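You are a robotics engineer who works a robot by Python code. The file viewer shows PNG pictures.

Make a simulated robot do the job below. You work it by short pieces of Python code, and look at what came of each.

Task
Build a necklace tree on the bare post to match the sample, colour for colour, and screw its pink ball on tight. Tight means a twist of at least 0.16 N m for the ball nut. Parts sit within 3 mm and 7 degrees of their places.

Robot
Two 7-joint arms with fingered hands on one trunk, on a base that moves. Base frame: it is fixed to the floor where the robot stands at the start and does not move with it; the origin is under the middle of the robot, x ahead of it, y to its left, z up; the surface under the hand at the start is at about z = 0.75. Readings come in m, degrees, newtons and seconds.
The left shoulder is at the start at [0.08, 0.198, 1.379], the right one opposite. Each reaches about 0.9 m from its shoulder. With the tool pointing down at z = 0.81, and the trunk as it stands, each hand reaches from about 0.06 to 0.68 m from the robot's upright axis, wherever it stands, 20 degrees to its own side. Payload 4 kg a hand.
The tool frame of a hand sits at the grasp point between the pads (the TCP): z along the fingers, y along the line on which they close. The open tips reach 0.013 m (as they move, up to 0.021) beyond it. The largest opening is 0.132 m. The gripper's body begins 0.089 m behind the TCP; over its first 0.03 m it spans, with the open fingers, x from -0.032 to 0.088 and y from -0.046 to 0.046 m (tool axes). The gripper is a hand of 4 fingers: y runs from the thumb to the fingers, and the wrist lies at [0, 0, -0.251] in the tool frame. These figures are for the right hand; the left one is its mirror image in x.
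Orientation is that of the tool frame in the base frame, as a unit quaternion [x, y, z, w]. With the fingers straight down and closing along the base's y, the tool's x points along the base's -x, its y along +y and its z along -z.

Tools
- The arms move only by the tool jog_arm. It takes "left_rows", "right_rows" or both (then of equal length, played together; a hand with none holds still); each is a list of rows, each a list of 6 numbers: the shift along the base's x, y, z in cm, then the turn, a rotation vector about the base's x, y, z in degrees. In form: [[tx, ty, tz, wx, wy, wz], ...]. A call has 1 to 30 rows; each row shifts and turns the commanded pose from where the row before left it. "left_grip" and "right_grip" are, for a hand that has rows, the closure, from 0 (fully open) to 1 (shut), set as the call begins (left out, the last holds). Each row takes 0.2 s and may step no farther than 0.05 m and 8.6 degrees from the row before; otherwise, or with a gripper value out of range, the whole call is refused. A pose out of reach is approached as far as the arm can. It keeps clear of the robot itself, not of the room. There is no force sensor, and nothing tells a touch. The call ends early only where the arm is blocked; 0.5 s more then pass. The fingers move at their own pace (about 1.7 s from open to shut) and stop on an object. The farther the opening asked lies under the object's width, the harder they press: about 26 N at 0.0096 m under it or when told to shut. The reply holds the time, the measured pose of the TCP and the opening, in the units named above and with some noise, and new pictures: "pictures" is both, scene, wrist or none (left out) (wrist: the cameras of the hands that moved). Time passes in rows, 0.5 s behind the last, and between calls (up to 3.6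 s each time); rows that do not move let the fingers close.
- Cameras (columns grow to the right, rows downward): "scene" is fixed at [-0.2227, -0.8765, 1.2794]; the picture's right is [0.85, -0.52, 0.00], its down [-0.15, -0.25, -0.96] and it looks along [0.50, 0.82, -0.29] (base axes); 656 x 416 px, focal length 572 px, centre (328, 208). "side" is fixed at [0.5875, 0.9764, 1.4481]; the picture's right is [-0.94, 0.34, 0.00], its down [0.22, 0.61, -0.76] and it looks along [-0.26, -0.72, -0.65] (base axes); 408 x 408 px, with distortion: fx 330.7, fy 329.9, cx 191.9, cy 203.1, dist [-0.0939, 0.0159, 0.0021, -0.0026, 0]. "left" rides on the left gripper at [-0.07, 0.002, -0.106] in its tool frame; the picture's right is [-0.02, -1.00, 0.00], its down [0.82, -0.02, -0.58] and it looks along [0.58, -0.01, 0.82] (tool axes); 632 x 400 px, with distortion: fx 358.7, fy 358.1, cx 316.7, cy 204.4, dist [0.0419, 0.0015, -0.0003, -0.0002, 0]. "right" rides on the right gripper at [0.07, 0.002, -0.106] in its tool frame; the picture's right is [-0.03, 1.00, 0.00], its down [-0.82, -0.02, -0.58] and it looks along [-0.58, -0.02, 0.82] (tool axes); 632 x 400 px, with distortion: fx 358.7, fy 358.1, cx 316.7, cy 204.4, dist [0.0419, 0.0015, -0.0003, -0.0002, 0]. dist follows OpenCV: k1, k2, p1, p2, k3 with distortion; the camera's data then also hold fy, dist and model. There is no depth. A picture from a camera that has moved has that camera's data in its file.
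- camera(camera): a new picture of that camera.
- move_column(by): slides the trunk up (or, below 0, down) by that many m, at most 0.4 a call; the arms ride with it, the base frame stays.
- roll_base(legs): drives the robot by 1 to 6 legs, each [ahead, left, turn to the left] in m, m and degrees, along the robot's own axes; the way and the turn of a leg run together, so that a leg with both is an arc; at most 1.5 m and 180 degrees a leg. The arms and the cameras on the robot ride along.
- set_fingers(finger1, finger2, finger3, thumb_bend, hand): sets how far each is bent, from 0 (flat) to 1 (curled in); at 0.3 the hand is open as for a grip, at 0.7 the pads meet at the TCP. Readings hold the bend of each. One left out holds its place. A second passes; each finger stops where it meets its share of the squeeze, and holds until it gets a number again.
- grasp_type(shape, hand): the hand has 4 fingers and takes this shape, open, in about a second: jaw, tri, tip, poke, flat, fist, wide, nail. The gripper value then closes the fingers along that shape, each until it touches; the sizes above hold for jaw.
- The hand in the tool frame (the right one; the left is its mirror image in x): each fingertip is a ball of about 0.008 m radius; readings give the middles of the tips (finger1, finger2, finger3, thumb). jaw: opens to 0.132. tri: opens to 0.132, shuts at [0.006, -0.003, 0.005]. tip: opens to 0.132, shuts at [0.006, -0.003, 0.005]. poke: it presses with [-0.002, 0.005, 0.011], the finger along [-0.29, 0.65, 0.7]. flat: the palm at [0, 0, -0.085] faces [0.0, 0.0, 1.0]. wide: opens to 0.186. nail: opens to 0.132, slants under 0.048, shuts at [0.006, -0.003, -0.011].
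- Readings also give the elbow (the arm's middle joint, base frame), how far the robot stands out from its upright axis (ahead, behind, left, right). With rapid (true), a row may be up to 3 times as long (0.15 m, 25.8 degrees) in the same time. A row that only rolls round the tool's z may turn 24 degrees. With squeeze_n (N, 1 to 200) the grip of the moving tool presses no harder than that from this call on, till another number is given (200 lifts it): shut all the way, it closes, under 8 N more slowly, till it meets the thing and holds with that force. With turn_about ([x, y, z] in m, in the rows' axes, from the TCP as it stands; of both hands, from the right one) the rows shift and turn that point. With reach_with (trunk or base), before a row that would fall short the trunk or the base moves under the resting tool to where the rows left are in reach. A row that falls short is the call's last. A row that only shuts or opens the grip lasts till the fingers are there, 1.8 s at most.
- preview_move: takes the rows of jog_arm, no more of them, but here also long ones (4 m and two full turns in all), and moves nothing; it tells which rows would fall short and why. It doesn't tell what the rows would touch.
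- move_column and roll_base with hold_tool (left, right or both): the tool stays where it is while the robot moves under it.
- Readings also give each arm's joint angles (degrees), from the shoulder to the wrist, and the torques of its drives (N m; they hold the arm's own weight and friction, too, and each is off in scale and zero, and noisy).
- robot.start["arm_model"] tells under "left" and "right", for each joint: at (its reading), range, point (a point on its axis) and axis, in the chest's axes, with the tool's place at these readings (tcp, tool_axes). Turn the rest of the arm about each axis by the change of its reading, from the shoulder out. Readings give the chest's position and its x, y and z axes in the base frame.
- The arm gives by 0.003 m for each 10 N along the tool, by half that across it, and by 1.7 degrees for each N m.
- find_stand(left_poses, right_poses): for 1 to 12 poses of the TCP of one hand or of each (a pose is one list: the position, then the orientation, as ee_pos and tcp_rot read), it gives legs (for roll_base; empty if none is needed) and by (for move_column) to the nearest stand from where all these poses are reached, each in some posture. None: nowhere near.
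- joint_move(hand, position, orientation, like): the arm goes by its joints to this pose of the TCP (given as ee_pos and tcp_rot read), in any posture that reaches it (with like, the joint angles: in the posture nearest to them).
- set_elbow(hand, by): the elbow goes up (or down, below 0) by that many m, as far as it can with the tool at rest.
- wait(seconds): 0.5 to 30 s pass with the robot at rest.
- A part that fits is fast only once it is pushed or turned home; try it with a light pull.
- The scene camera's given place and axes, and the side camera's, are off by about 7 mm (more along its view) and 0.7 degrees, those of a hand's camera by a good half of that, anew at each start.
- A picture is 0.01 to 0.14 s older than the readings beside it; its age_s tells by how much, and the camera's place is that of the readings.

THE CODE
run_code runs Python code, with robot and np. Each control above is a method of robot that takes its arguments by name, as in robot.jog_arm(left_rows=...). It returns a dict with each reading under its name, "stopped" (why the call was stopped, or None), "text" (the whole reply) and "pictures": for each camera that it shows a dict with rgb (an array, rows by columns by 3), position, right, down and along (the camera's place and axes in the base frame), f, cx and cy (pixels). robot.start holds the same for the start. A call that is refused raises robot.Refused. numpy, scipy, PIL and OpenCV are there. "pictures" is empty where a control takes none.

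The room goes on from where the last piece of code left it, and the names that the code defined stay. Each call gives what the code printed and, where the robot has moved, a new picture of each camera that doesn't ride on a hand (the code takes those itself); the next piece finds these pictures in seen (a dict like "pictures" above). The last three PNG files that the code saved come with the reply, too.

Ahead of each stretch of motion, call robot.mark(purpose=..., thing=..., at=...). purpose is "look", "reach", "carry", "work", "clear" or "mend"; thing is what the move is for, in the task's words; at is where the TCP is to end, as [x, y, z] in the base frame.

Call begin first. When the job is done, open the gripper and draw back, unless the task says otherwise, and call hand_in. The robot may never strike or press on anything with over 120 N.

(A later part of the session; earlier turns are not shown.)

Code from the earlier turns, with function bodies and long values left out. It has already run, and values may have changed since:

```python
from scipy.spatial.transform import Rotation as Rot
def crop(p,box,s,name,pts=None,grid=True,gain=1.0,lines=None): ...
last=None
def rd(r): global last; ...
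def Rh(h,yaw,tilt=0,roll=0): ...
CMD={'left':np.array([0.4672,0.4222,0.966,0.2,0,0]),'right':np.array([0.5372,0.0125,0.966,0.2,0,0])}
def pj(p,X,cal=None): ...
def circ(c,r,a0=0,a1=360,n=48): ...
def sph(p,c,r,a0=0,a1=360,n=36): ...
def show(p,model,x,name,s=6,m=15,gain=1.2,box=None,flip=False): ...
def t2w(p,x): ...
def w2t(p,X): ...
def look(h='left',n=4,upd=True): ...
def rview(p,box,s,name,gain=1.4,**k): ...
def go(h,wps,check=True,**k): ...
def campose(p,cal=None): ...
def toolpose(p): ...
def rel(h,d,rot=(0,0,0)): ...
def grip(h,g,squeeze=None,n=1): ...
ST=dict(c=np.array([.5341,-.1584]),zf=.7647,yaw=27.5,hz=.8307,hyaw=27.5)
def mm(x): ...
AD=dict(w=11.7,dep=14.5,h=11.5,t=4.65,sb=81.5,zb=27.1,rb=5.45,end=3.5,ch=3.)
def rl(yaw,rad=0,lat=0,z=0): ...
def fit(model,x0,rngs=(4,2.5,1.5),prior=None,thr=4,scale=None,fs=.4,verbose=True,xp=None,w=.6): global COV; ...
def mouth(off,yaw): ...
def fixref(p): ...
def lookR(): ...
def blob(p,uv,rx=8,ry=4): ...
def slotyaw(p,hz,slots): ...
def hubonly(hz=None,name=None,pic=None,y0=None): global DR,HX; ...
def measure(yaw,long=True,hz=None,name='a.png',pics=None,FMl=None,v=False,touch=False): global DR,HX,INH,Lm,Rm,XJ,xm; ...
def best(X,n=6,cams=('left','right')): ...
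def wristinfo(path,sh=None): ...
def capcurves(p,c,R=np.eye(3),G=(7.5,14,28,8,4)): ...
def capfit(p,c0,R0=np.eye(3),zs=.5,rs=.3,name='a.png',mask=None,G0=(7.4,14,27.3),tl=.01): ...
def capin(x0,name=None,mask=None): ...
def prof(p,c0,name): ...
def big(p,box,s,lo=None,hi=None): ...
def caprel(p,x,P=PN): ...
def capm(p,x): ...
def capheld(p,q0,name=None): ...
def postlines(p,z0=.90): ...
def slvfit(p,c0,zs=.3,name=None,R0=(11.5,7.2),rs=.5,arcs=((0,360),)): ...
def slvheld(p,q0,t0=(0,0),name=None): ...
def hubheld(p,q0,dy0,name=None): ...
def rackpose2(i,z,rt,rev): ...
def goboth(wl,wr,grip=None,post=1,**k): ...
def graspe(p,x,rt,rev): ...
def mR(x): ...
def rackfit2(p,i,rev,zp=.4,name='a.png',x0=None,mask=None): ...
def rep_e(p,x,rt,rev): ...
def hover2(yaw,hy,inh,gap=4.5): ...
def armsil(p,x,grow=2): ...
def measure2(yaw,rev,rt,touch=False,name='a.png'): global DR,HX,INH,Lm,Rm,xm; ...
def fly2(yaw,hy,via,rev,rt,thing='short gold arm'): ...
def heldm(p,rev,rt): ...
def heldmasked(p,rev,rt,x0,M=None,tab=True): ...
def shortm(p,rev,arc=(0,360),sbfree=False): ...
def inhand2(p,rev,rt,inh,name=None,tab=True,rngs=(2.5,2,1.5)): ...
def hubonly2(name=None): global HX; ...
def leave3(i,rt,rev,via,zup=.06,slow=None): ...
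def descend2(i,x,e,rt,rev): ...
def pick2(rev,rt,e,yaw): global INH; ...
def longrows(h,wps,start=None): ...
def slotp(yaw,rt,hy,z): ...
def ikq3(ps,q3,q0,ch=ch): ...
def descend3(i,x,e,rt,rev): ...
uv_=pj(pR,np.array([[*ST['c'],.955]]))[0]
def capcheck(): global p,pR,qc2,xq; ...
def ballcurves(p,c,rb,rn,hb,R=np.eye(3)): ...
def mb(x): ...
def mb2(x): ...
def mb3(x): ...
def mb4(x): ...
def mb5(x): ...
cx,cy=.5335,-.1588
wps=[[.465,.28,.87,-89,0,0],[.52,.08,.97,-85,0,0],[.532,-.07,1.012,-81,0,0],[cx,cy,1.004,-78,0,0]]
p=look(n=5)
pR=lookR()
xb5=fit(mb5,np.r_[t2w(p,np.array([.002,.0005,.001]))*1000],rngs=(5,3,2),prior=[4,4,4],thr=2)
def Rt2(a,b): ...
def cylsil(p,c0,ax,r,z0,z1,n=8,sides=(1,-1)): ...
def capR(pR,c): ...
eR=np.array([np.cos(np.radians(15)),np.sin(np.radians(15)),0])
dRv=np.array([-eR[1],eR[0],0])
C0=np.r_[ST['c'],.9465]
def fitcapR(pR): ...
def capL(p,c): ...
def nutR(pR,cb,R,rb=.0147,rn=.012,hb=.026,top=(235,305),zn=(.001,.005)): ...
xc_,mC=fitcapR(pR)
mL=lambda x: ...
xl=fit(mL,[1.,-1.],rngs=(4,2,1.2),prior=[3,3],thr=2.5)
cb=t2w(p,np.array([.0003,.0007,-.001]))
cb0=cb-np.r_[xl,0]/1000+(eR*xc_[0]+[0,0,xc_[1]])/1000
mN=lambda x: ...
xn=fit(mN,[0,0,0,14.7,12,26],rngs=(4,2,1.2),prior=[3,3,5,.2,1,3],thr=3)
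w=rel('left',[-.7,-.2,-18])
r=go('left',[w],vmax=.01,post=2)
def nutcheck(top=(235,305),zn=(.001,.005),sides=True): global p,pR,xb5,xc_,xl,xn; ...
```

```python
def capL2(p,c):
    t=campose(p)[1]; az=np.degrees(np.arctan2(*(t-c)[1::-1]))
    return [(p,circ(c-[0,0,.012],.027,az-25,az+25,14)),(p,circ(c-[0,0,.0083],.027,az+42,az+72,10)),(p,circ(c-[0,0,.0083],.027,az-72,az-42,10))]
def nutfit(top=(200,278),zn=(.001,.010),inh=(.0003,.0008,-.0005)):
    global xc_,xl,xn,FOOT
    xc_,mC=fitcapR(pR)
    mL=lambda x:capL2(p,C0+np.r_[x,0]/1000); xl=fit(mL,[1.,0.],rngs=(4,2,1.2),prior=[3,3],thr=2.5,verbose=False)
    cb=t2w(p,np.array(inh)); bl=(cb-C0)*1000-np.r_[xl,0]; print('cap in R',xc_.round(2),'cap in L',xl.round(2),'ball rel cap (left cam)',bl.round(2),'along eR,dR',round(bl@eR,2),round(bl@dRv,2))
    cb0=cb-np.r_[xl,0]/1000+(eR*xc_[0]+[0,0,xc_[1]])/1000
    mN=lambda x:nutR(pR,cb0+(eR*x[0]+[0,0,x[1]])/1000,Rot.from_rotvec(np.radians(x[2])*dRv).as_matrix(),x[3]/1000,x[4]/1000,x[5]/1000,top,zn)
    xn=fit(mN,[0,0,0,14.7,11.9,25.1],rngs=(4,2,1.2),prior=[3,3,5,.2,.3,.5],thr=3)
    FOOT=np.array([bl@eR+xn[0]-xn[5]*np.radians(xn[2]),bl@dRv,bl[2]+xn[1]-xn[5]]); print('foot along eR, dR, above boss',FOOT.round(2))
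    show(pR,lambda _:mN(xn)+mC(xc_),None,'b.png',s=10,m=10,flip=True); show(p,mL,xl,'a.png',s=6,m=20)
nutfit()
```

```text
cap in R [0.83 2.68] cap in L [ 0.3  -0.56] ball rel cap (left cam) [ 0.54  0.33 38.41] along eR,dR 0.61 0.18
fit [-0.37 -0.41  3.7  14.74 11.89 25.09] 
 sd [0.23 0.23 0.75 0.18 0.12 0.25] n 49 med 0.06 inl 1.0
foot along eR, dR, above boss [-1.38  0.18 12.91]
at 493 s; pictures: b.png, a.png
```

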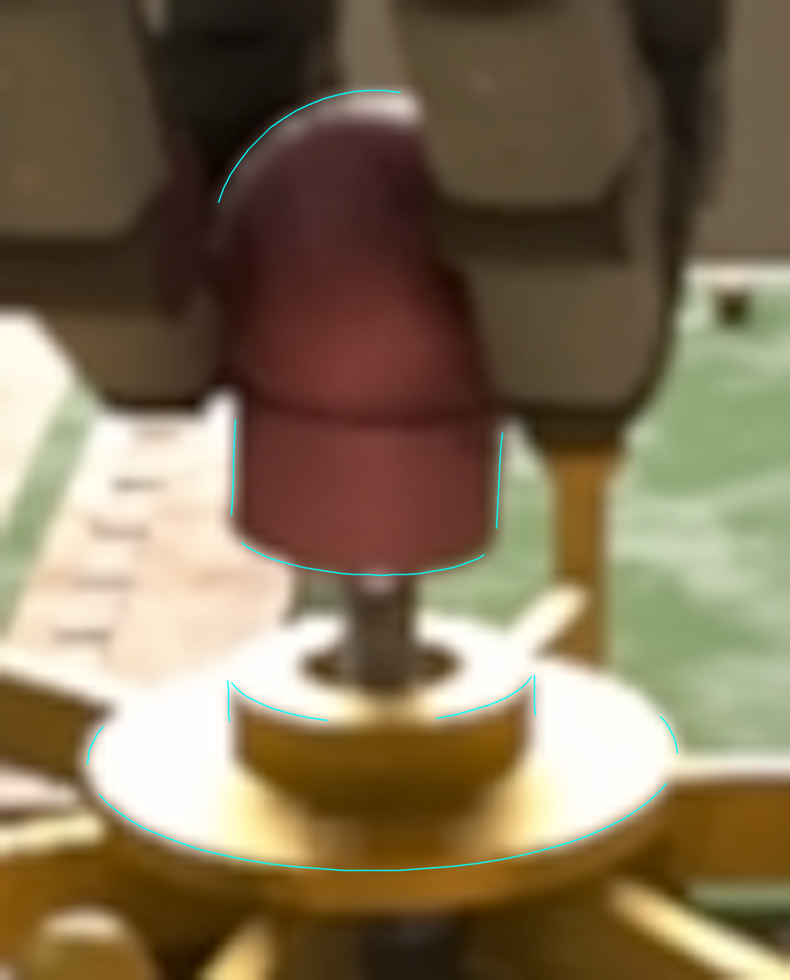

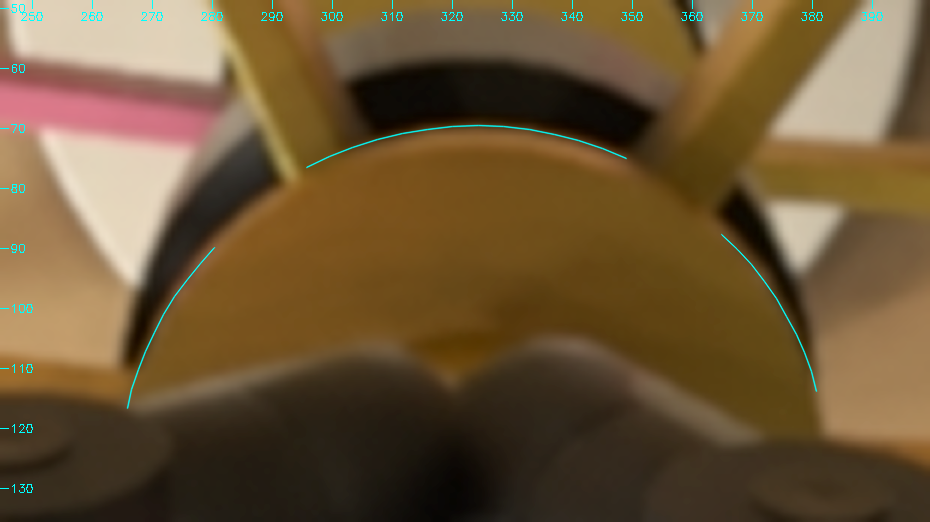

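```python
PC=CMD['left'][:3].copy(); RC=Rh('left',*CMD['left'][3:]).copy()
def raw(rows,grip=None,rapid=False,squeeze=None,post=1,quiet=False):
    """rows: mm and degrees"""
    global PC,RC
    R_=[[float(a[0]/10),float(a[1]/10),float(a[2]/10),float(a[3]),float(a[4]),float(a[5])] for a in rows]+[[0.]*6]*post
    a={'left_rows':R_}
    if rapid: a['rapid']=True
    if grip is not None: a['left_grip']=float(grip)
    if squeeze: a['squeeze_n']=squeeze
    if len(rows)>3:
        t=robot.preview_move(left_rows=R_)['text']; assert 'every row is in reach' in t,t
    r=rd(robot.jog_arm(**a))
    for v in rows: PC=PC+np.array(v[:3])/1000; RC=Rot.from_rotvec(np.radians(v[3:])).as_matrix()@RC
    if not quiet: print('t',r['time_s'],'pos',r['left_ee_pos'],'cmd',PC.round(4),'q',np.round(r['left_joint angles'],1).tolist(),'\n tq',r['left_joint torques'],'w',r['left_gripper_width'],r['stopped'])
    if r['stopped']: raise RuntimeError(r['text'])
    return r
r=raw([[-.05,-.07,-.5,-.5,-1.35,0]]*3)
nutcheck(); nutfit()
```

```text
t 494.2 pos [0.5354, -0.1593, 0.9828] cmd [ 0.5326 -0.1592  0.9845] q [-32.4, 22.8, 69.2, 12.7, 42.9, -125.0, 166.3] 
 tq [0.37, 17.58, 11.0, 5.7, -0.05, 0.08, 0.0] w 0.0 None
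ball in tool (r=15) [1.3 0.9 0.7]
cap in R [0.7  2.44] cap in L [ 0.73 -1.11] ball rel cap (left cam) [-0.11  0.47 36.28] along eR,dR 0.02 0.48
fit [-0.44 -0.31  0.22 14.69 12.05 25.05] 
 sd [0.22 0.23 0.75 0.18 0.12 0.26] n 47 med 0.08 inl 1.0
foot along eR, dR, above boss [-0.52  0.48 10.92]
at 494 s; pictures: scene, side, b.png, a.png
```

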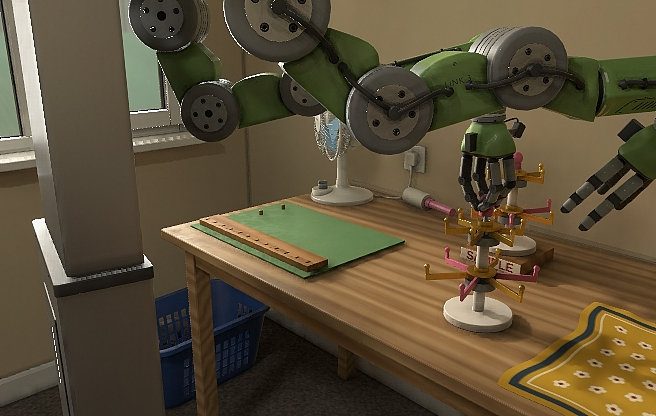

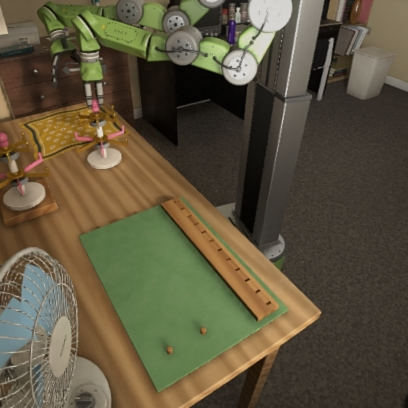

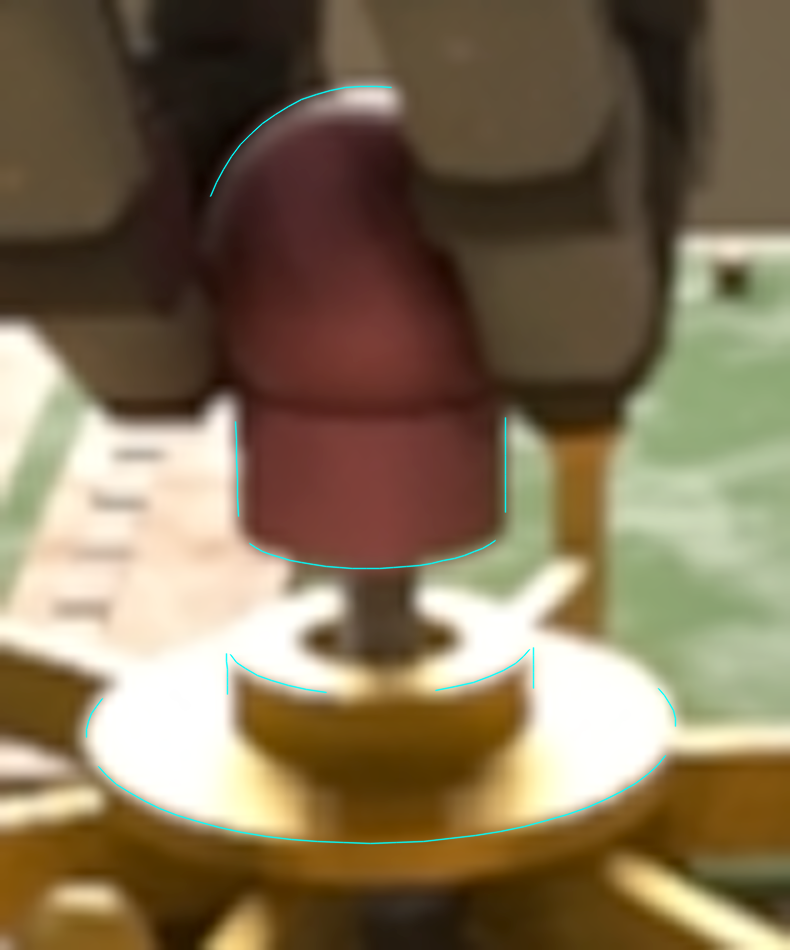

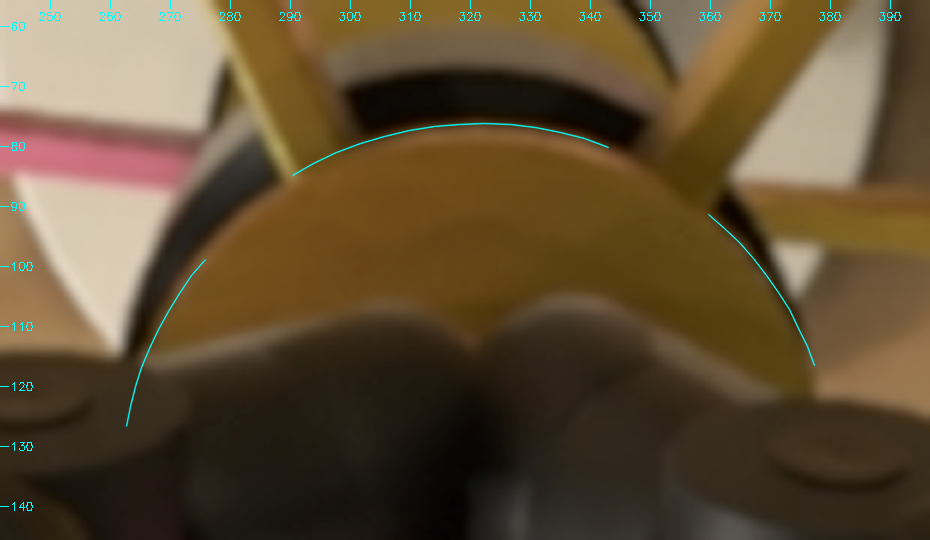

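```python
robot.mark(purpose="work",thing="pink ball: screw it onto the stud",at=[.533,-.159,.972])
d=eR*.35-dRv*.3
r=raw([[d[0],d[1],-.8,0,0,0]]+[[0,0,-1.1,0,0,0]]*3)
nutcheck(); nutfit()
```

```text
t 495.5 pos [0.5353, -0.1595, 0.9783] cmd [ 0.5331 -0.1594  0.9804] q [-32.5, 22.9, 68.6, 12.8, 42.5, -124.4, 166.0] 
 tq [0.36, 16.42, 11.4, 5.71, 0.03, -0.05, 0.01] w 0.0 None
ball in tool (r=15) [1.2 0.9 0.7]
cap in R [0.83 2.73] cap in L [ 3.06 -0.38] ball rel cap (left cam) [-3.24 -1.2  33.7 ] along eR,dR -3.44 -0.32
fit [ 3.41 -1.29 -0.05 14.7  12.05 24.92] 
 sd [0.24 0.23 0.8  0.18 0.13 0.27] n 50 med 0.12 inl 0.9
foot along eR, dR, above boss [-0.01 -0.32  7.49]
at 496 s; pictures: scene, side, b.png, a.png
```

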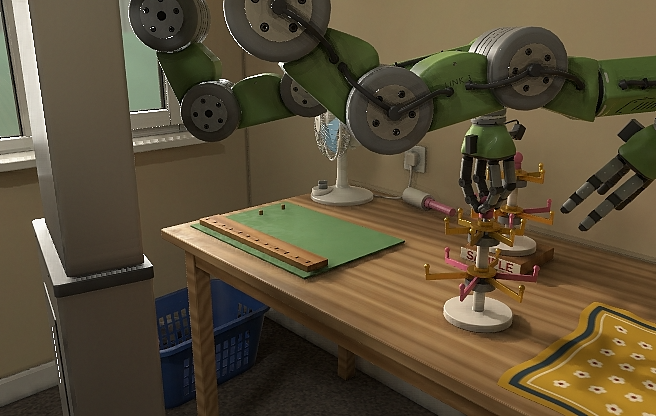

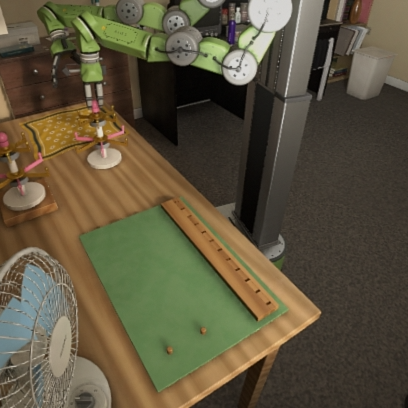

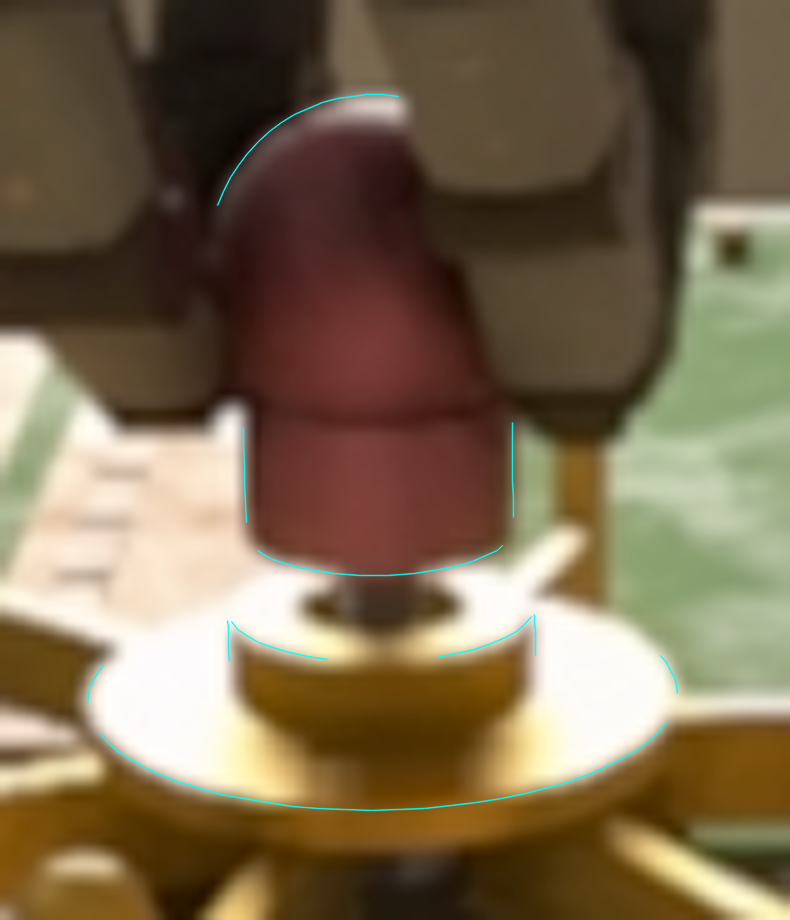

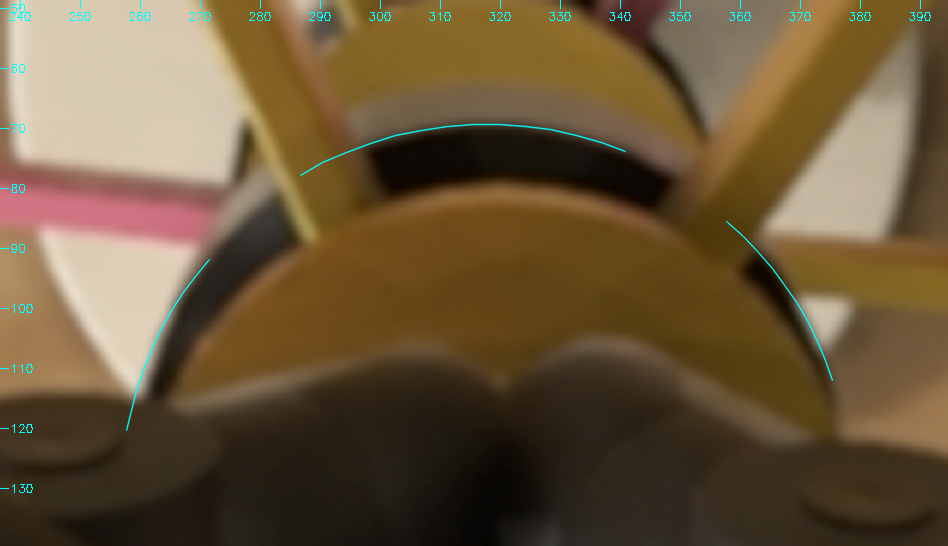

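```python
def nutR_only(top=(200,278),zn=(.001,.010),z0=None,name='b.png',x0=None):
    """nut's foot against the cap, from the right camera alone (assumes the nut is on the post's axis)"""
    global xc_,xn
    xc_,mC=fitcapR(pR); c=C0+(eR*xc_[0]+[0,0,xc_[1]])/1000
    mN=lambda x:nutR(pR,c+(eR*x[0]+[0,0,x[1]+25])/1000,Rot.from_rotvec(np.radians(x[2])*dRv).as_matrix(),.0147,.012,.025,top or (200,278),zn)[(0 if top else 1):]
    xn=fit(mN,[0,z0,0],rngs=(3,2,1.2),prior=[2,2,2],thr=3,verbose=False)
    print('cap in R',xc_.round(2),'ball side',xn[0].round(2),'foot above boss',xn[1].round(2),'tilt',xn[2].round(1))
    if name: show(pR,lambda _:mN(xn)+mC(xc_),None,name,s=10,m=14,flip=True)
    return xn[1]
r=raw([[0,0,-.8,0,0,0]]*3)
pR=lookR(); zf=nutR_only(z0=6.)
p=look(n=3); xb5=fit(mb5,np.r_[t2w(p,np.array([.002,.0005,.001]))*1000],rngs=(5,3,2),prior=[4,4,4],thr=2,verbose=False); print((w2t(p,xb5[:3]/1000)*1000).round(1),toolpose(p)[0])
```

```text
t 496.5 pos [0.5354, -0.1599, 0.9768] cmd [ 0.5331 -0.1594  0.978 ] q [-32.4, 22.8, 68.4, 12.8, 42.3, -124.1, 165.7] 
 tq [-0.64, 16.63, 11.26, 6.22, 0.03, -0.03, 0.03] w 0.0 None
cap in R [0.87 2.64] ball side 0.49 foot above boss 5.25 tilt -0.0
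[1.2 0.9 0.6] [ 0.5355 -0.1607  0.9765]
at 497 s; pictures: scene, side, b.png
```

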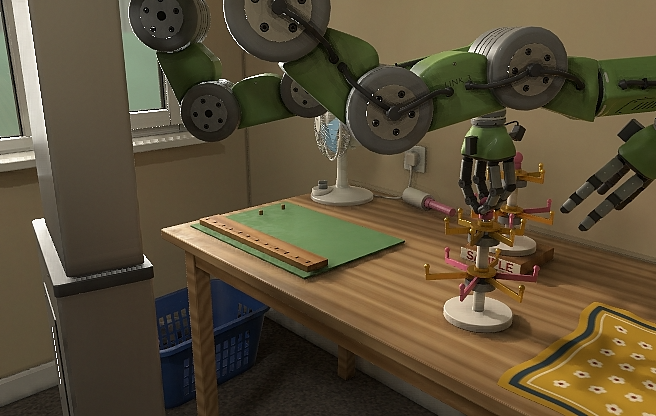

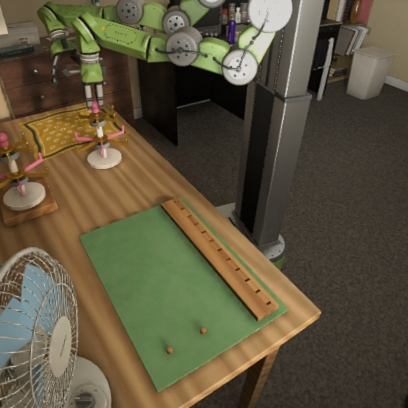

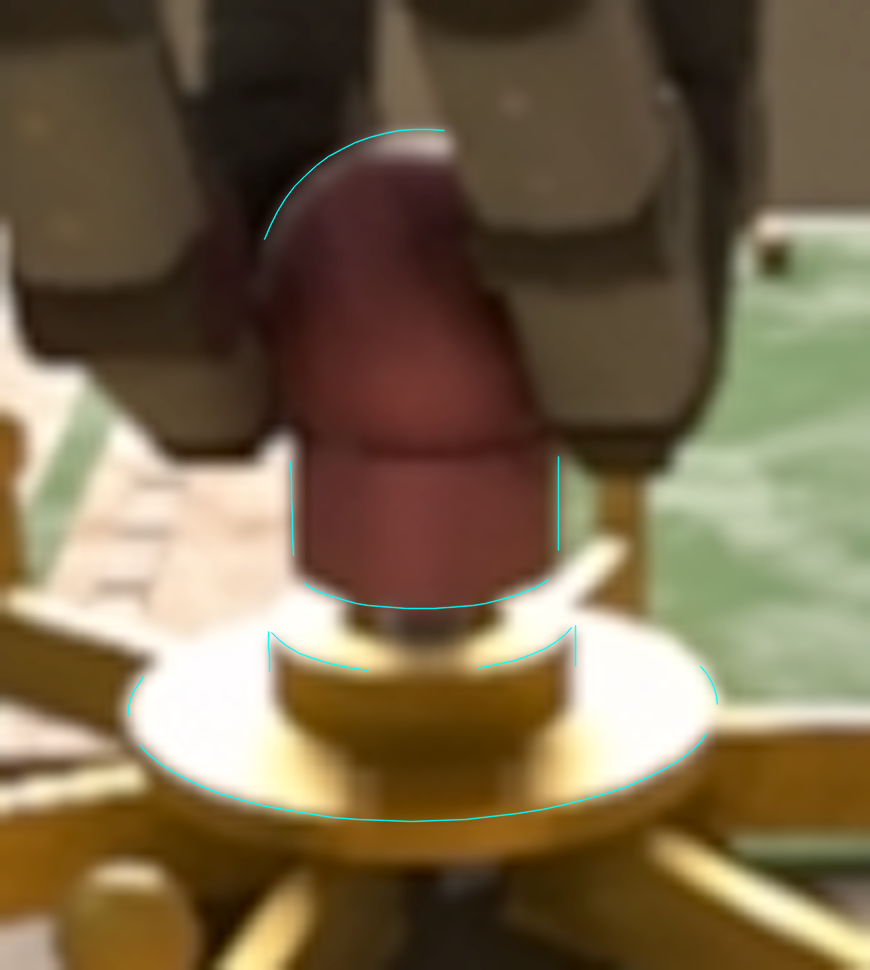

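```python
def tq(n=6):
    T=[];Pz=[]
    for _ in range(n):
        r=robot.camera(camera='left')
        if 'left_joint torques' in r: T.append(r['left_joint torques']); Pz.append(r['left_ee_pos'])
    return (np.mean(T,0).round(2),np.mean(Pz,0).round(4)) if T else None
print(tq())
r=raw([[-.1,0,-.7,0,0,0]]*3)
pR=lookR(); zf=nutR_only(z0=4.); print(tq())
```

```text
None
t 497.5 pos [0.5351, -0.1588, 0.9752] cmd [ 0.5328 -0.1594  0.9759] q [-32.4, 22.8, 68.1, 13.0, 42.0, -123.7, 165.5] 
 tq [0.12, 16.44, 10.14, 5.25, 0.05, 0.23, 0.01] w 0.0 None
cap in R [1.2  2.31] ball side -0.11 foot above boss 4.5 tilt -0.7
None
at 498 s; pictures: scene, side, b.png
```

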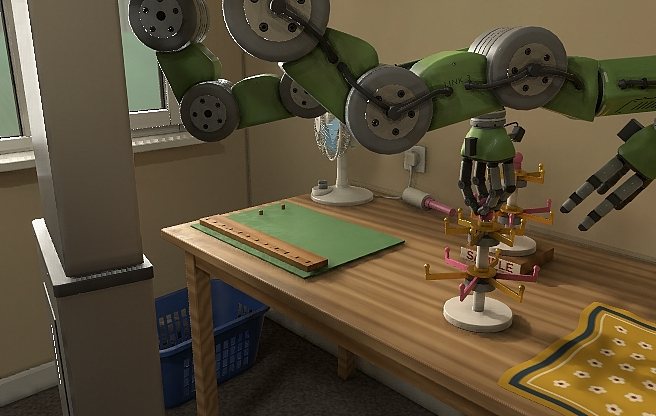

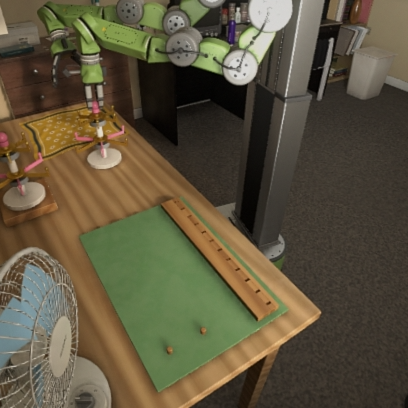

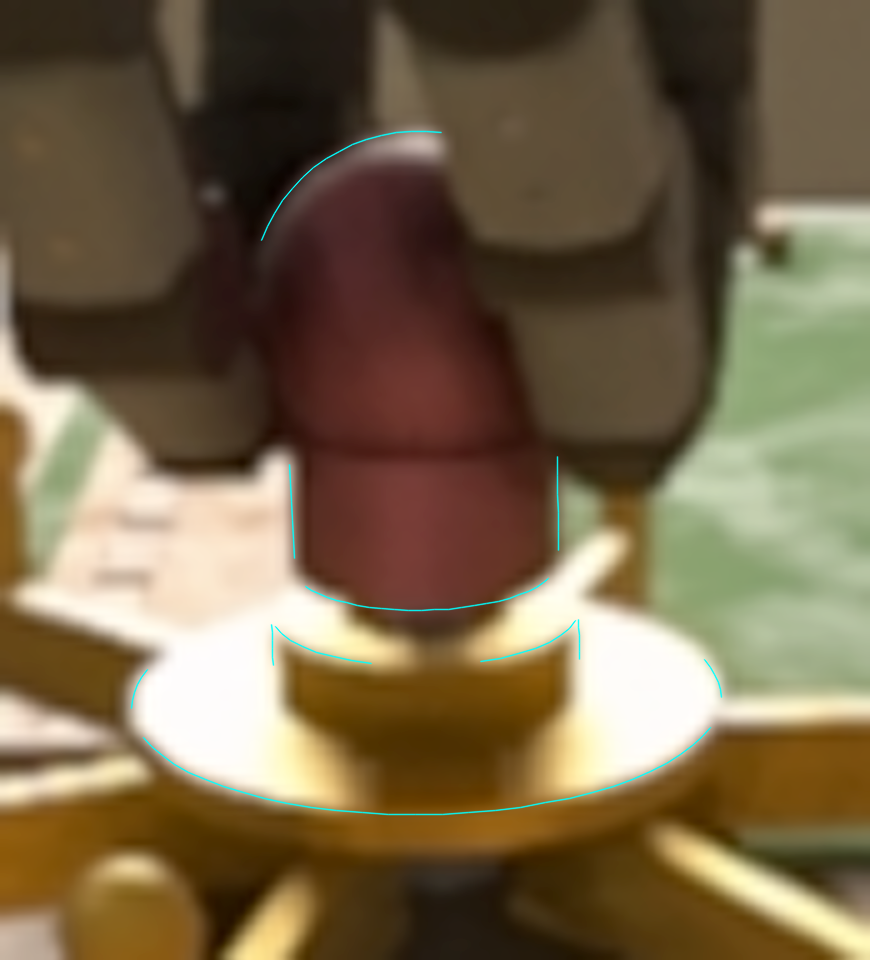

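```python
print(last['time_s'],PC.round(4),last['left_joint angles'])
BIN=np.array([.0003,.0008,-.0015])
def screwrows(ang,dz,step=8.4):
    n=int(np.ceil(abs(ang)/step)); rows=[]; R_=RC.copy(); Rz=Rot.from_euler('z',ang/n,degrees=True).as_matrix()
    for k in range(n):
        v=-(R_@BIN); s=(Rz@v-v)*1000; rows.append([s[0],s[1],dz/n,0,0,ang/n]); R_=Rz@R_
    return rows
def hooks(pR):
    """azimuths (deg) of the upper and lower beads that show in the right camera"""
    out=[]
    for az,rr,z in ((27,.0673,.950),(147,.0673,.950),(207,.0673,.950),(267,.0673,.950),(327,.0673,.950)):
        m=lambda x:[(pR,sph(pR,np.r_[ST['c']+rl(x[0],rr)[:2]+eR[:2]*xc_[0]/1000,z+(xc_[1]+x[1])/1000],AD['rb']/1000,-60,240,24))]
        x=fit(m,[az,0],rngs=(4,2,1.2),prior=[4,2],thr=3,verbose=False); out.append(round(x[0],1))
    return out
print('beads before',hooks(pR)); RB2=pR
robot.mark(purpose="work",thing="pink ball: screw it down the stud",at=[.533,-.159,.973])
r=raw(screwrows(-120,-.6))
pR=lookR(); zf=nutR_only(top=None,zn=(.001,.005),z0=4.); print('beads',hooks(pR))
_=rview(pR,(int(uv_[0])-80,int(uv_[1])-60,int(uv_[0])+80,int(uv_[1])+70),7,'a.png')
```

```text
497.5 [ 0.5328 -0.1594  0.9759] [-32.4, 22.8, 68.1, 13.0, 42.0, -123.7, 165.5]
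beads before [np.float64(20.2), np.float64(148.0), np.float64(210.0), np.float64(269.8), np.float64(322.9)]
t 501.0 pos [0.5335, -0.1579, 0.9742] cmd [ 0.5314 -0.1585  0.9753] q [-30.2, 30.8, 48.2, 28.8, 58.2, -140.0, 55.5] 
 tq [-0.42, 19.85, 11.75, 5.9, 0.26, 0.48, -0.01] w 0.0 None
cap in R [0.97 2.48] ball side -0.04 foot above boss 4.25 tilt -0.6
beads [np.float64(19.7), np.float64(147.7), np.float64(209.9), np.float64(268.8), np.float64(322.8)]
at 501 s; pictures: scene, side, b.png, a.png
```

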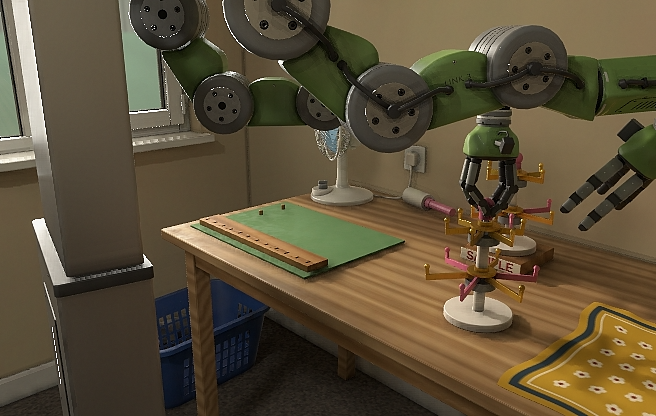

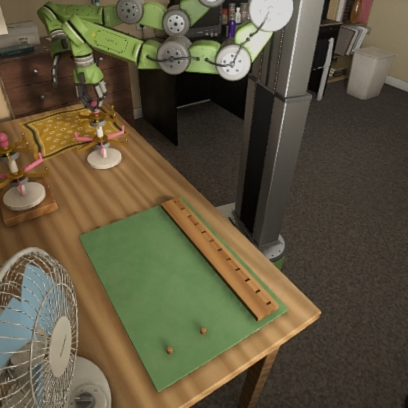

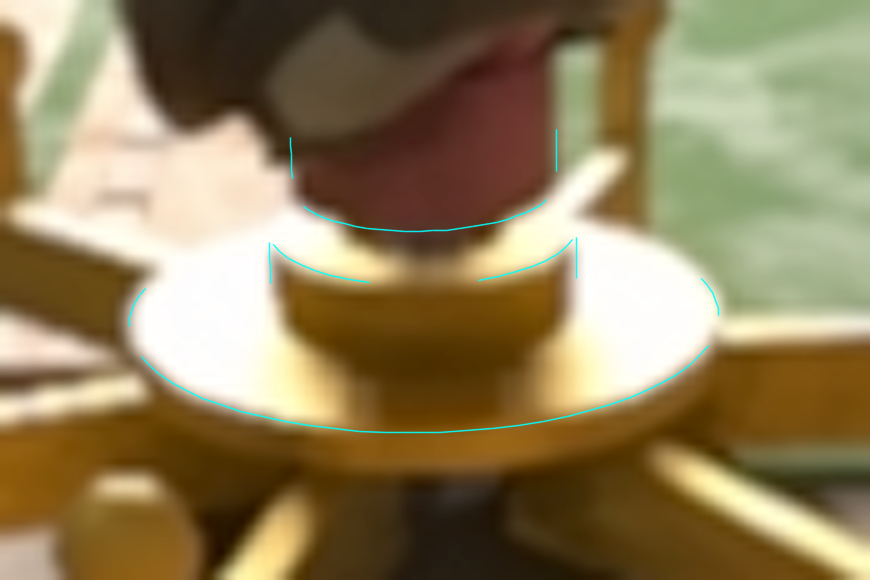

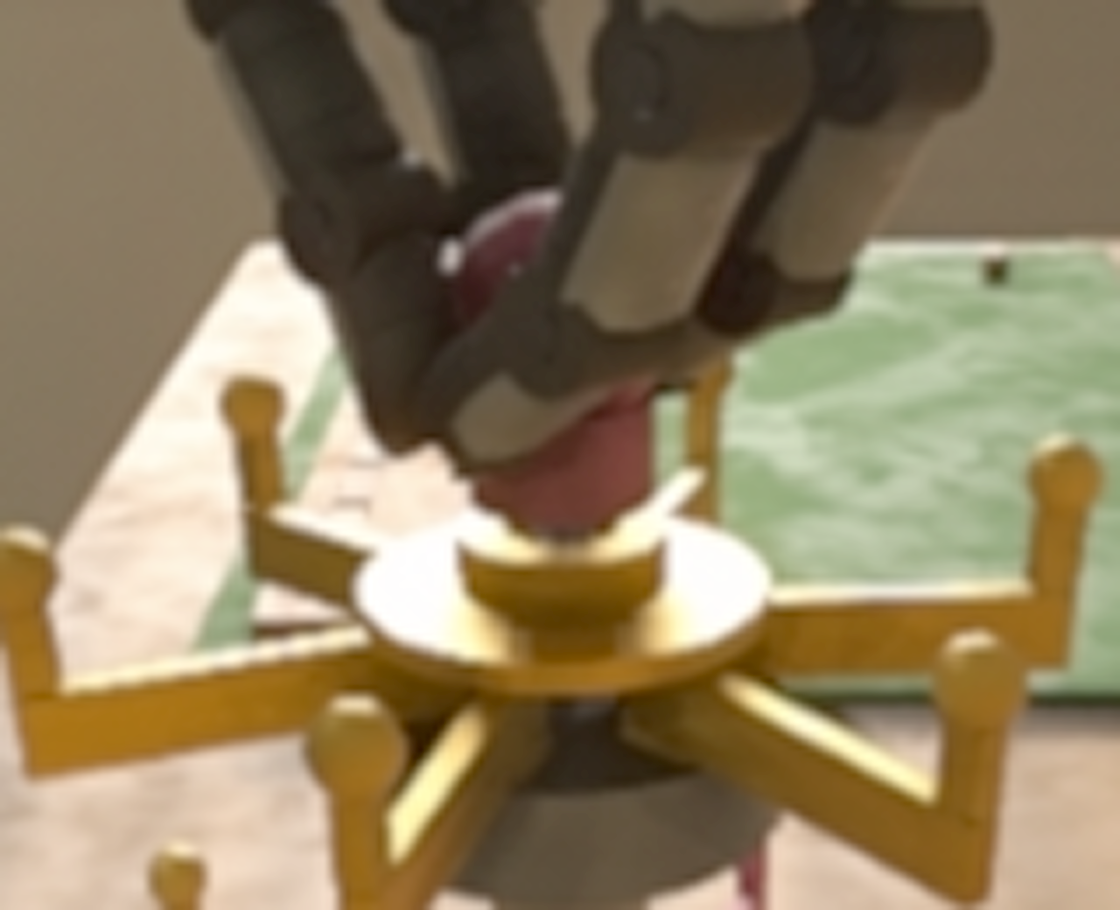

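```python
r=raw(screwrows(-210,-.8))
print(r["left joints allow a turn about the tool's z of"])
pR=lookR(); zf=nutR_only(top=None,zn=(.001,.006),z0=3.6); print('beads',np.round(hooks(pR),1))
p=look(n=3); xb5=fit(mb5,np.r_[t2w(p,np.array([.001,.0005,-.001]))*1000],rngs=(5,3,2),prior=[4,4,4],thr=2,verbose=False); print((w2t(p,xb5[:3]/1000)*1000).round(1),toolpose(p)[0])
_=rview(pR,(int(uv_[0])-80,int(uv_[1])-60,int(uv_[0])+80,int(uv_[1])+70),7,'a.png')
```

```text
t 506.4 pos [0.5364, -0.1611, 0.9729] cmd [ 0.5331 -0.1591  0.9745] q [-33.3, 38.3, 14.1, 67.5, 65.8, -158.4, -139.2] 
 tq [0.2, 17.68, 10.07, 5.55, -0.05, 0.0, -0.04] w 0.0 None
[30.0, -340.0]
cap in R [0.78 2.55] ball side 0.05 foot above boss 3.16 tilt -0.3
beads [ 20.2 147.9 210.9 268.8 322.8]
[ 1.6  1.9 -1.1] [ 0.5349 -0.1593  0.9741]
at 506 s; pictures: scene, side, b.png, a.png
```

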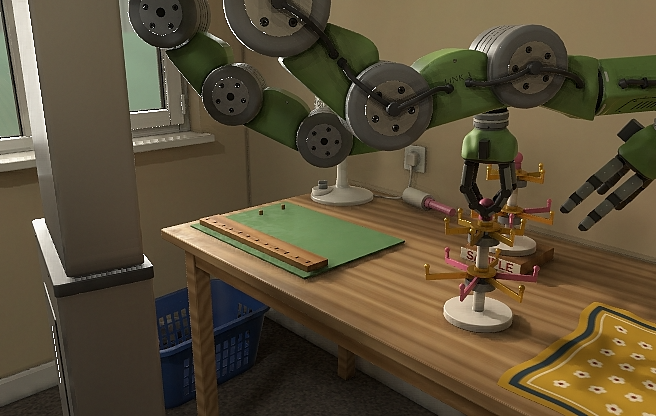

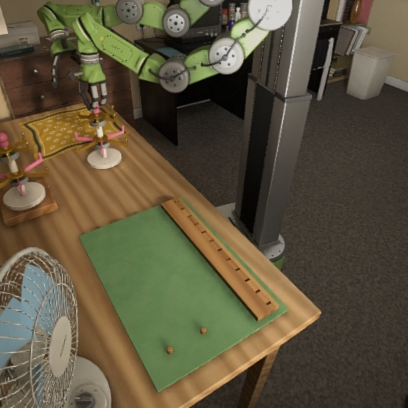

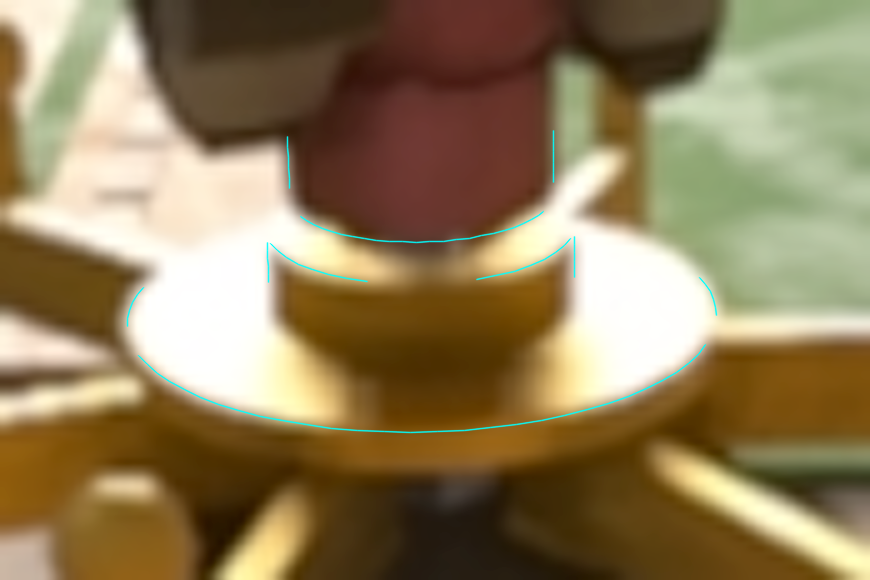

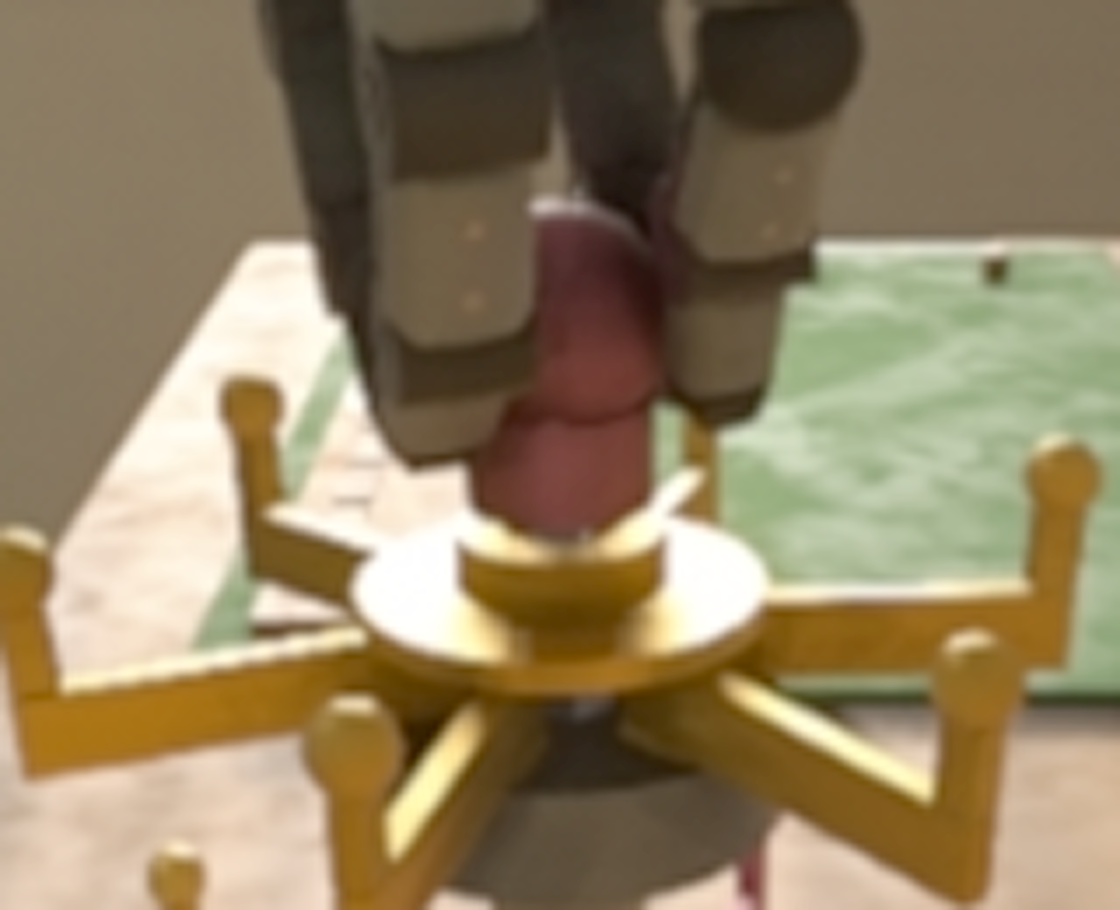

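```python
r=grip('left',.80)
def unwind(y0,y1,p1,n,nt=5):
    R0_=Rh('left',y0,0,0); tv=Rot.from_matrix(R0_.T@RC).as_rotvec()   # tilt in the tool's axes
    rows=[]; Rp=RC.copy(); Pp=PC.copy()
    wts=np.r_[.55,np.ones(n-2),.55]; cs=np.cumsum(wts)/wts.sum()
    for k in range(n):
        f=min(1,(k+1)/nt); Rk=Rh('left',y0+(y1-y0)*cs[k],0,0)@Rot.from_rotvec(tv*(1-f)).as_matrix(); Pk=PC+(np.array(p1)-PC)*f
        rows.append(np.r_[(Pk-Pp)*1000,Rot.from_matrix(Rk@Rp.T).as_rotvec(degrees=True)]); Rp=Rk; Pp=Pk
    print('tilt was',np.degrees(tv).round(1),'max step',max(np.linalg.norm(a[3:]) for a in rows).round(1)); return rows
rows=unwind(-330,-20,[.5328,-.1592,.9825],16)
R_=[[float(a[0]/10),float(a[1]/10),float(a[2]/10),*map(float,a[3:])] for a in rows]
print(robot.preview_move(left_rows=R_)['text'][:200])
r=raw(rows,rapid=True)
CMD['left']=np.r_[PC,-20,0,0]; print(np.abs(RC-Rh('left',-20,0,0)).max(), r["left joints allow a turn about the tool's z of"])
p=look(n=5); pR=lookR()
def mb6(x):
    c=x[:3]/1000
    return [(p,sph(p,c,.0148,55,125,14)),(p,sph(p,c,.0148,-20,20,8)),(p,sph(p,c,.0148,160,200,8))]
def ballin():
    x=fit(mb6,t2w(p,np.array([.0003,.0007,.0065]))*1000,rngs=(6,3,2),prior=[3,3,1],thr=2.5,verbose=False); show(p,mb6,x,'a.png',s=5,m=55,gain=1.3)
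    q=w2t(p,x[:3]/1000)*1000; print('ball in tool',q.round(1),'px',pj(p,x[None,:3]/1000)[0].round(1)); return q
q=ballin(); zf=nutR_only(top=None,zn=(.001,.008),z0=3.2)
```

```text
grip 0.0257 jaw [[-0.0185, 0.0213, 0.0065], [0.0178, 0.0217, 0.0057], [0.0172, -0.0209, 0.0048], [-0.0175, -0.0206, 0.0044]] None
tilt was [ 1.5 -4.   0. ] max step 20.5
every row is in reach
left fingertips at the last pose, as now bent (base frame): [[0.559, -0.145, 0.976], [0.525, -0.132, 0.977], [0.511, -0.173, 0.977], [0.545, -0.185, 0.977]]
t 511.2 pos [0.5357, -0.1593, 0.982] cmd [ 0.5328 -0.1592  0.9825] q [-32.0, 29.2, 60.8, 13.5, 47.0, -130.1, 149.3] 
 tq [0.03, 17.47, 10.84, 5.3, 0.05, -0.03, -0.02] w 0.0261 None
3.1086244689504383e-15 [340.0, -20.0]
ball in tool [1.8 1.  8.4] px [322.6 175.9]
cap in R [0.83 2.76] ball side 0.05 foot above boss 2.45 tilt -0.3
at 511 s; pictures: scene, side, a.png, b.png
```

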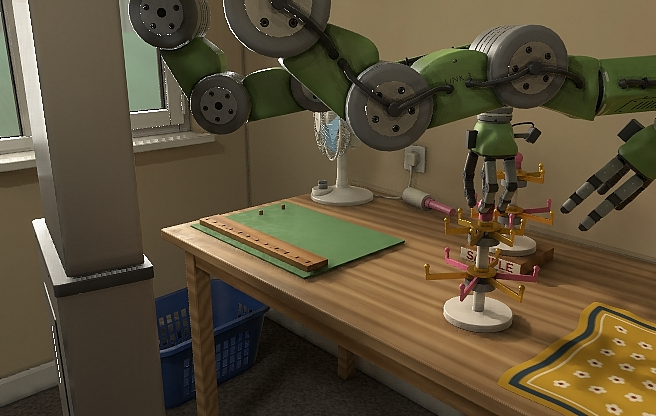

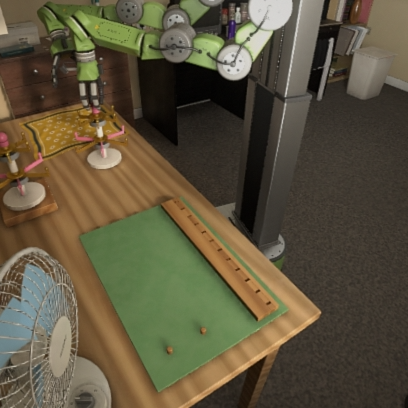

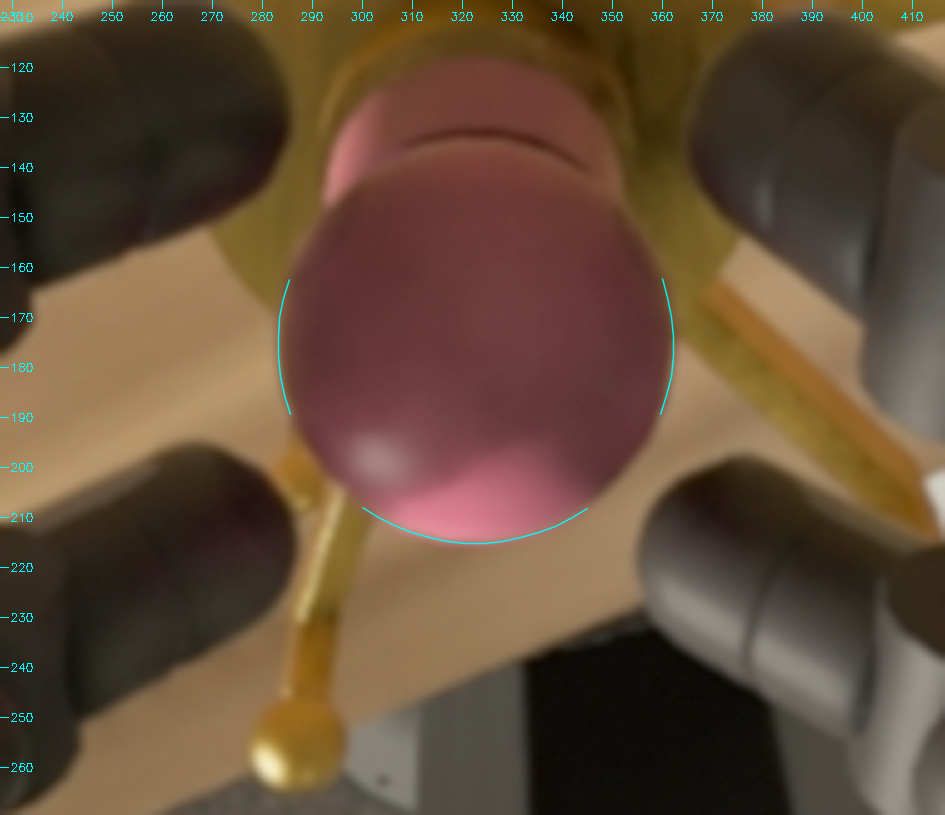

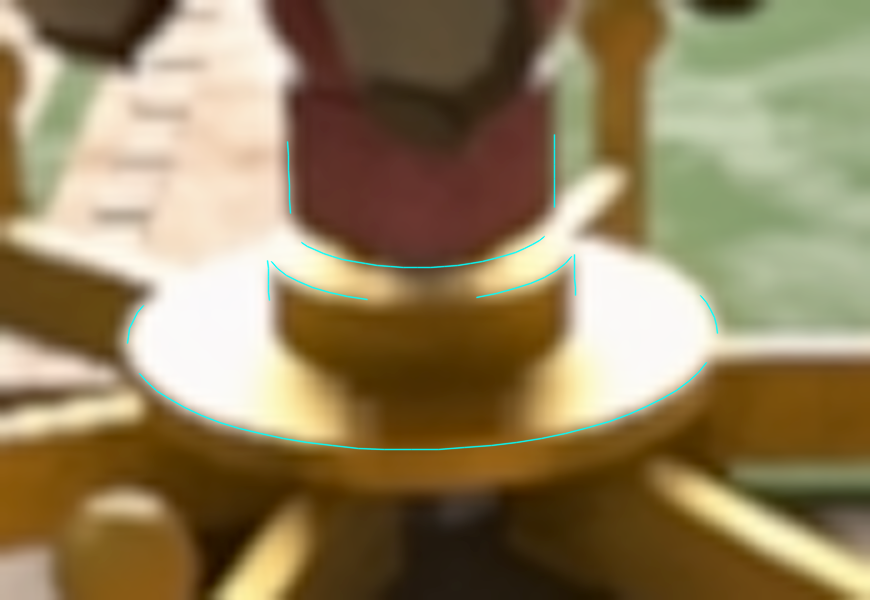

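```python
r=raw([[-.5,.2,-.8,0,0,0]]*2,grip=1.0,squeeze=10,post=3); print(r['left_fingertips'])
def stroke(ang,pitch=1.5,step=20,extra=0.,post=1):
    n=int(np.ceil(abs(ang)/step))+1; w=np.r_[.5,np.ones(n-2),.5]; w/=w.sum()
    r=raw([[0,0,(pitch*ang/360-extra)*k,0,0,ang*k] for k in w],rapid=True,post=post); CMD['left']=np.r_[PC,CMD['left'][3]+ang,0,0]; return r
r=stroke(-250); print(r['left_fingertips'])
pR=lookR(); zf=nutR_only(top=None,zn=(.001,.006),z0=1.5); print('beads',np.round(hooks(pR),1))
p=look(n=3); _=crop(p,(230,60,420,260),4,'a.png',gain=1.3)
```

```text
t 513.0 pos [0.5359, -0.1579, 0.979] cmd [ 0.5318 -0.1588  0.9809] q [-32.0, 28.8, 60.8, 13.7, 46.8, -129.9, 149.1] 
 tq [-1.67, 18.98, 12.66, 6.41, 0.5, 0.18, 0.02] w 0.0023 None
[[-0.0178, 0.0071, 0.0058], [0.0176, 0.0073, 0.0045], [0.0175, -0.0067, 0.003], [-0.0189, -0.0084, 0.0052]]
t 516.1 pos [0.534, -0.1591, 0.9768] cmd [ 0.5318 -0.1588  0.9799] q [-32.0, 32.3, 36.1, 45.7, 62.3, -150.6, -85.8] 
 tq [-0.61, 20.71, 12.85, 6.3, 0.07, -0.43, -0.05] w 0.0 None
[[-0.018, 0.0056, 0.0053], [0.018, 0.0062, 0.0042], [0.018, -0.0062, 0.0035], [-0.0187, -0.0059, 0.0038]]
cap in R [0.13 3.34] ball side 0.02 foot above boss 2.47 tilt -0.4
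beads [ 22.5 147.9 210.3 268.7 322.9]
at 516 s; pictures: scene, side, b.png, a.png
```

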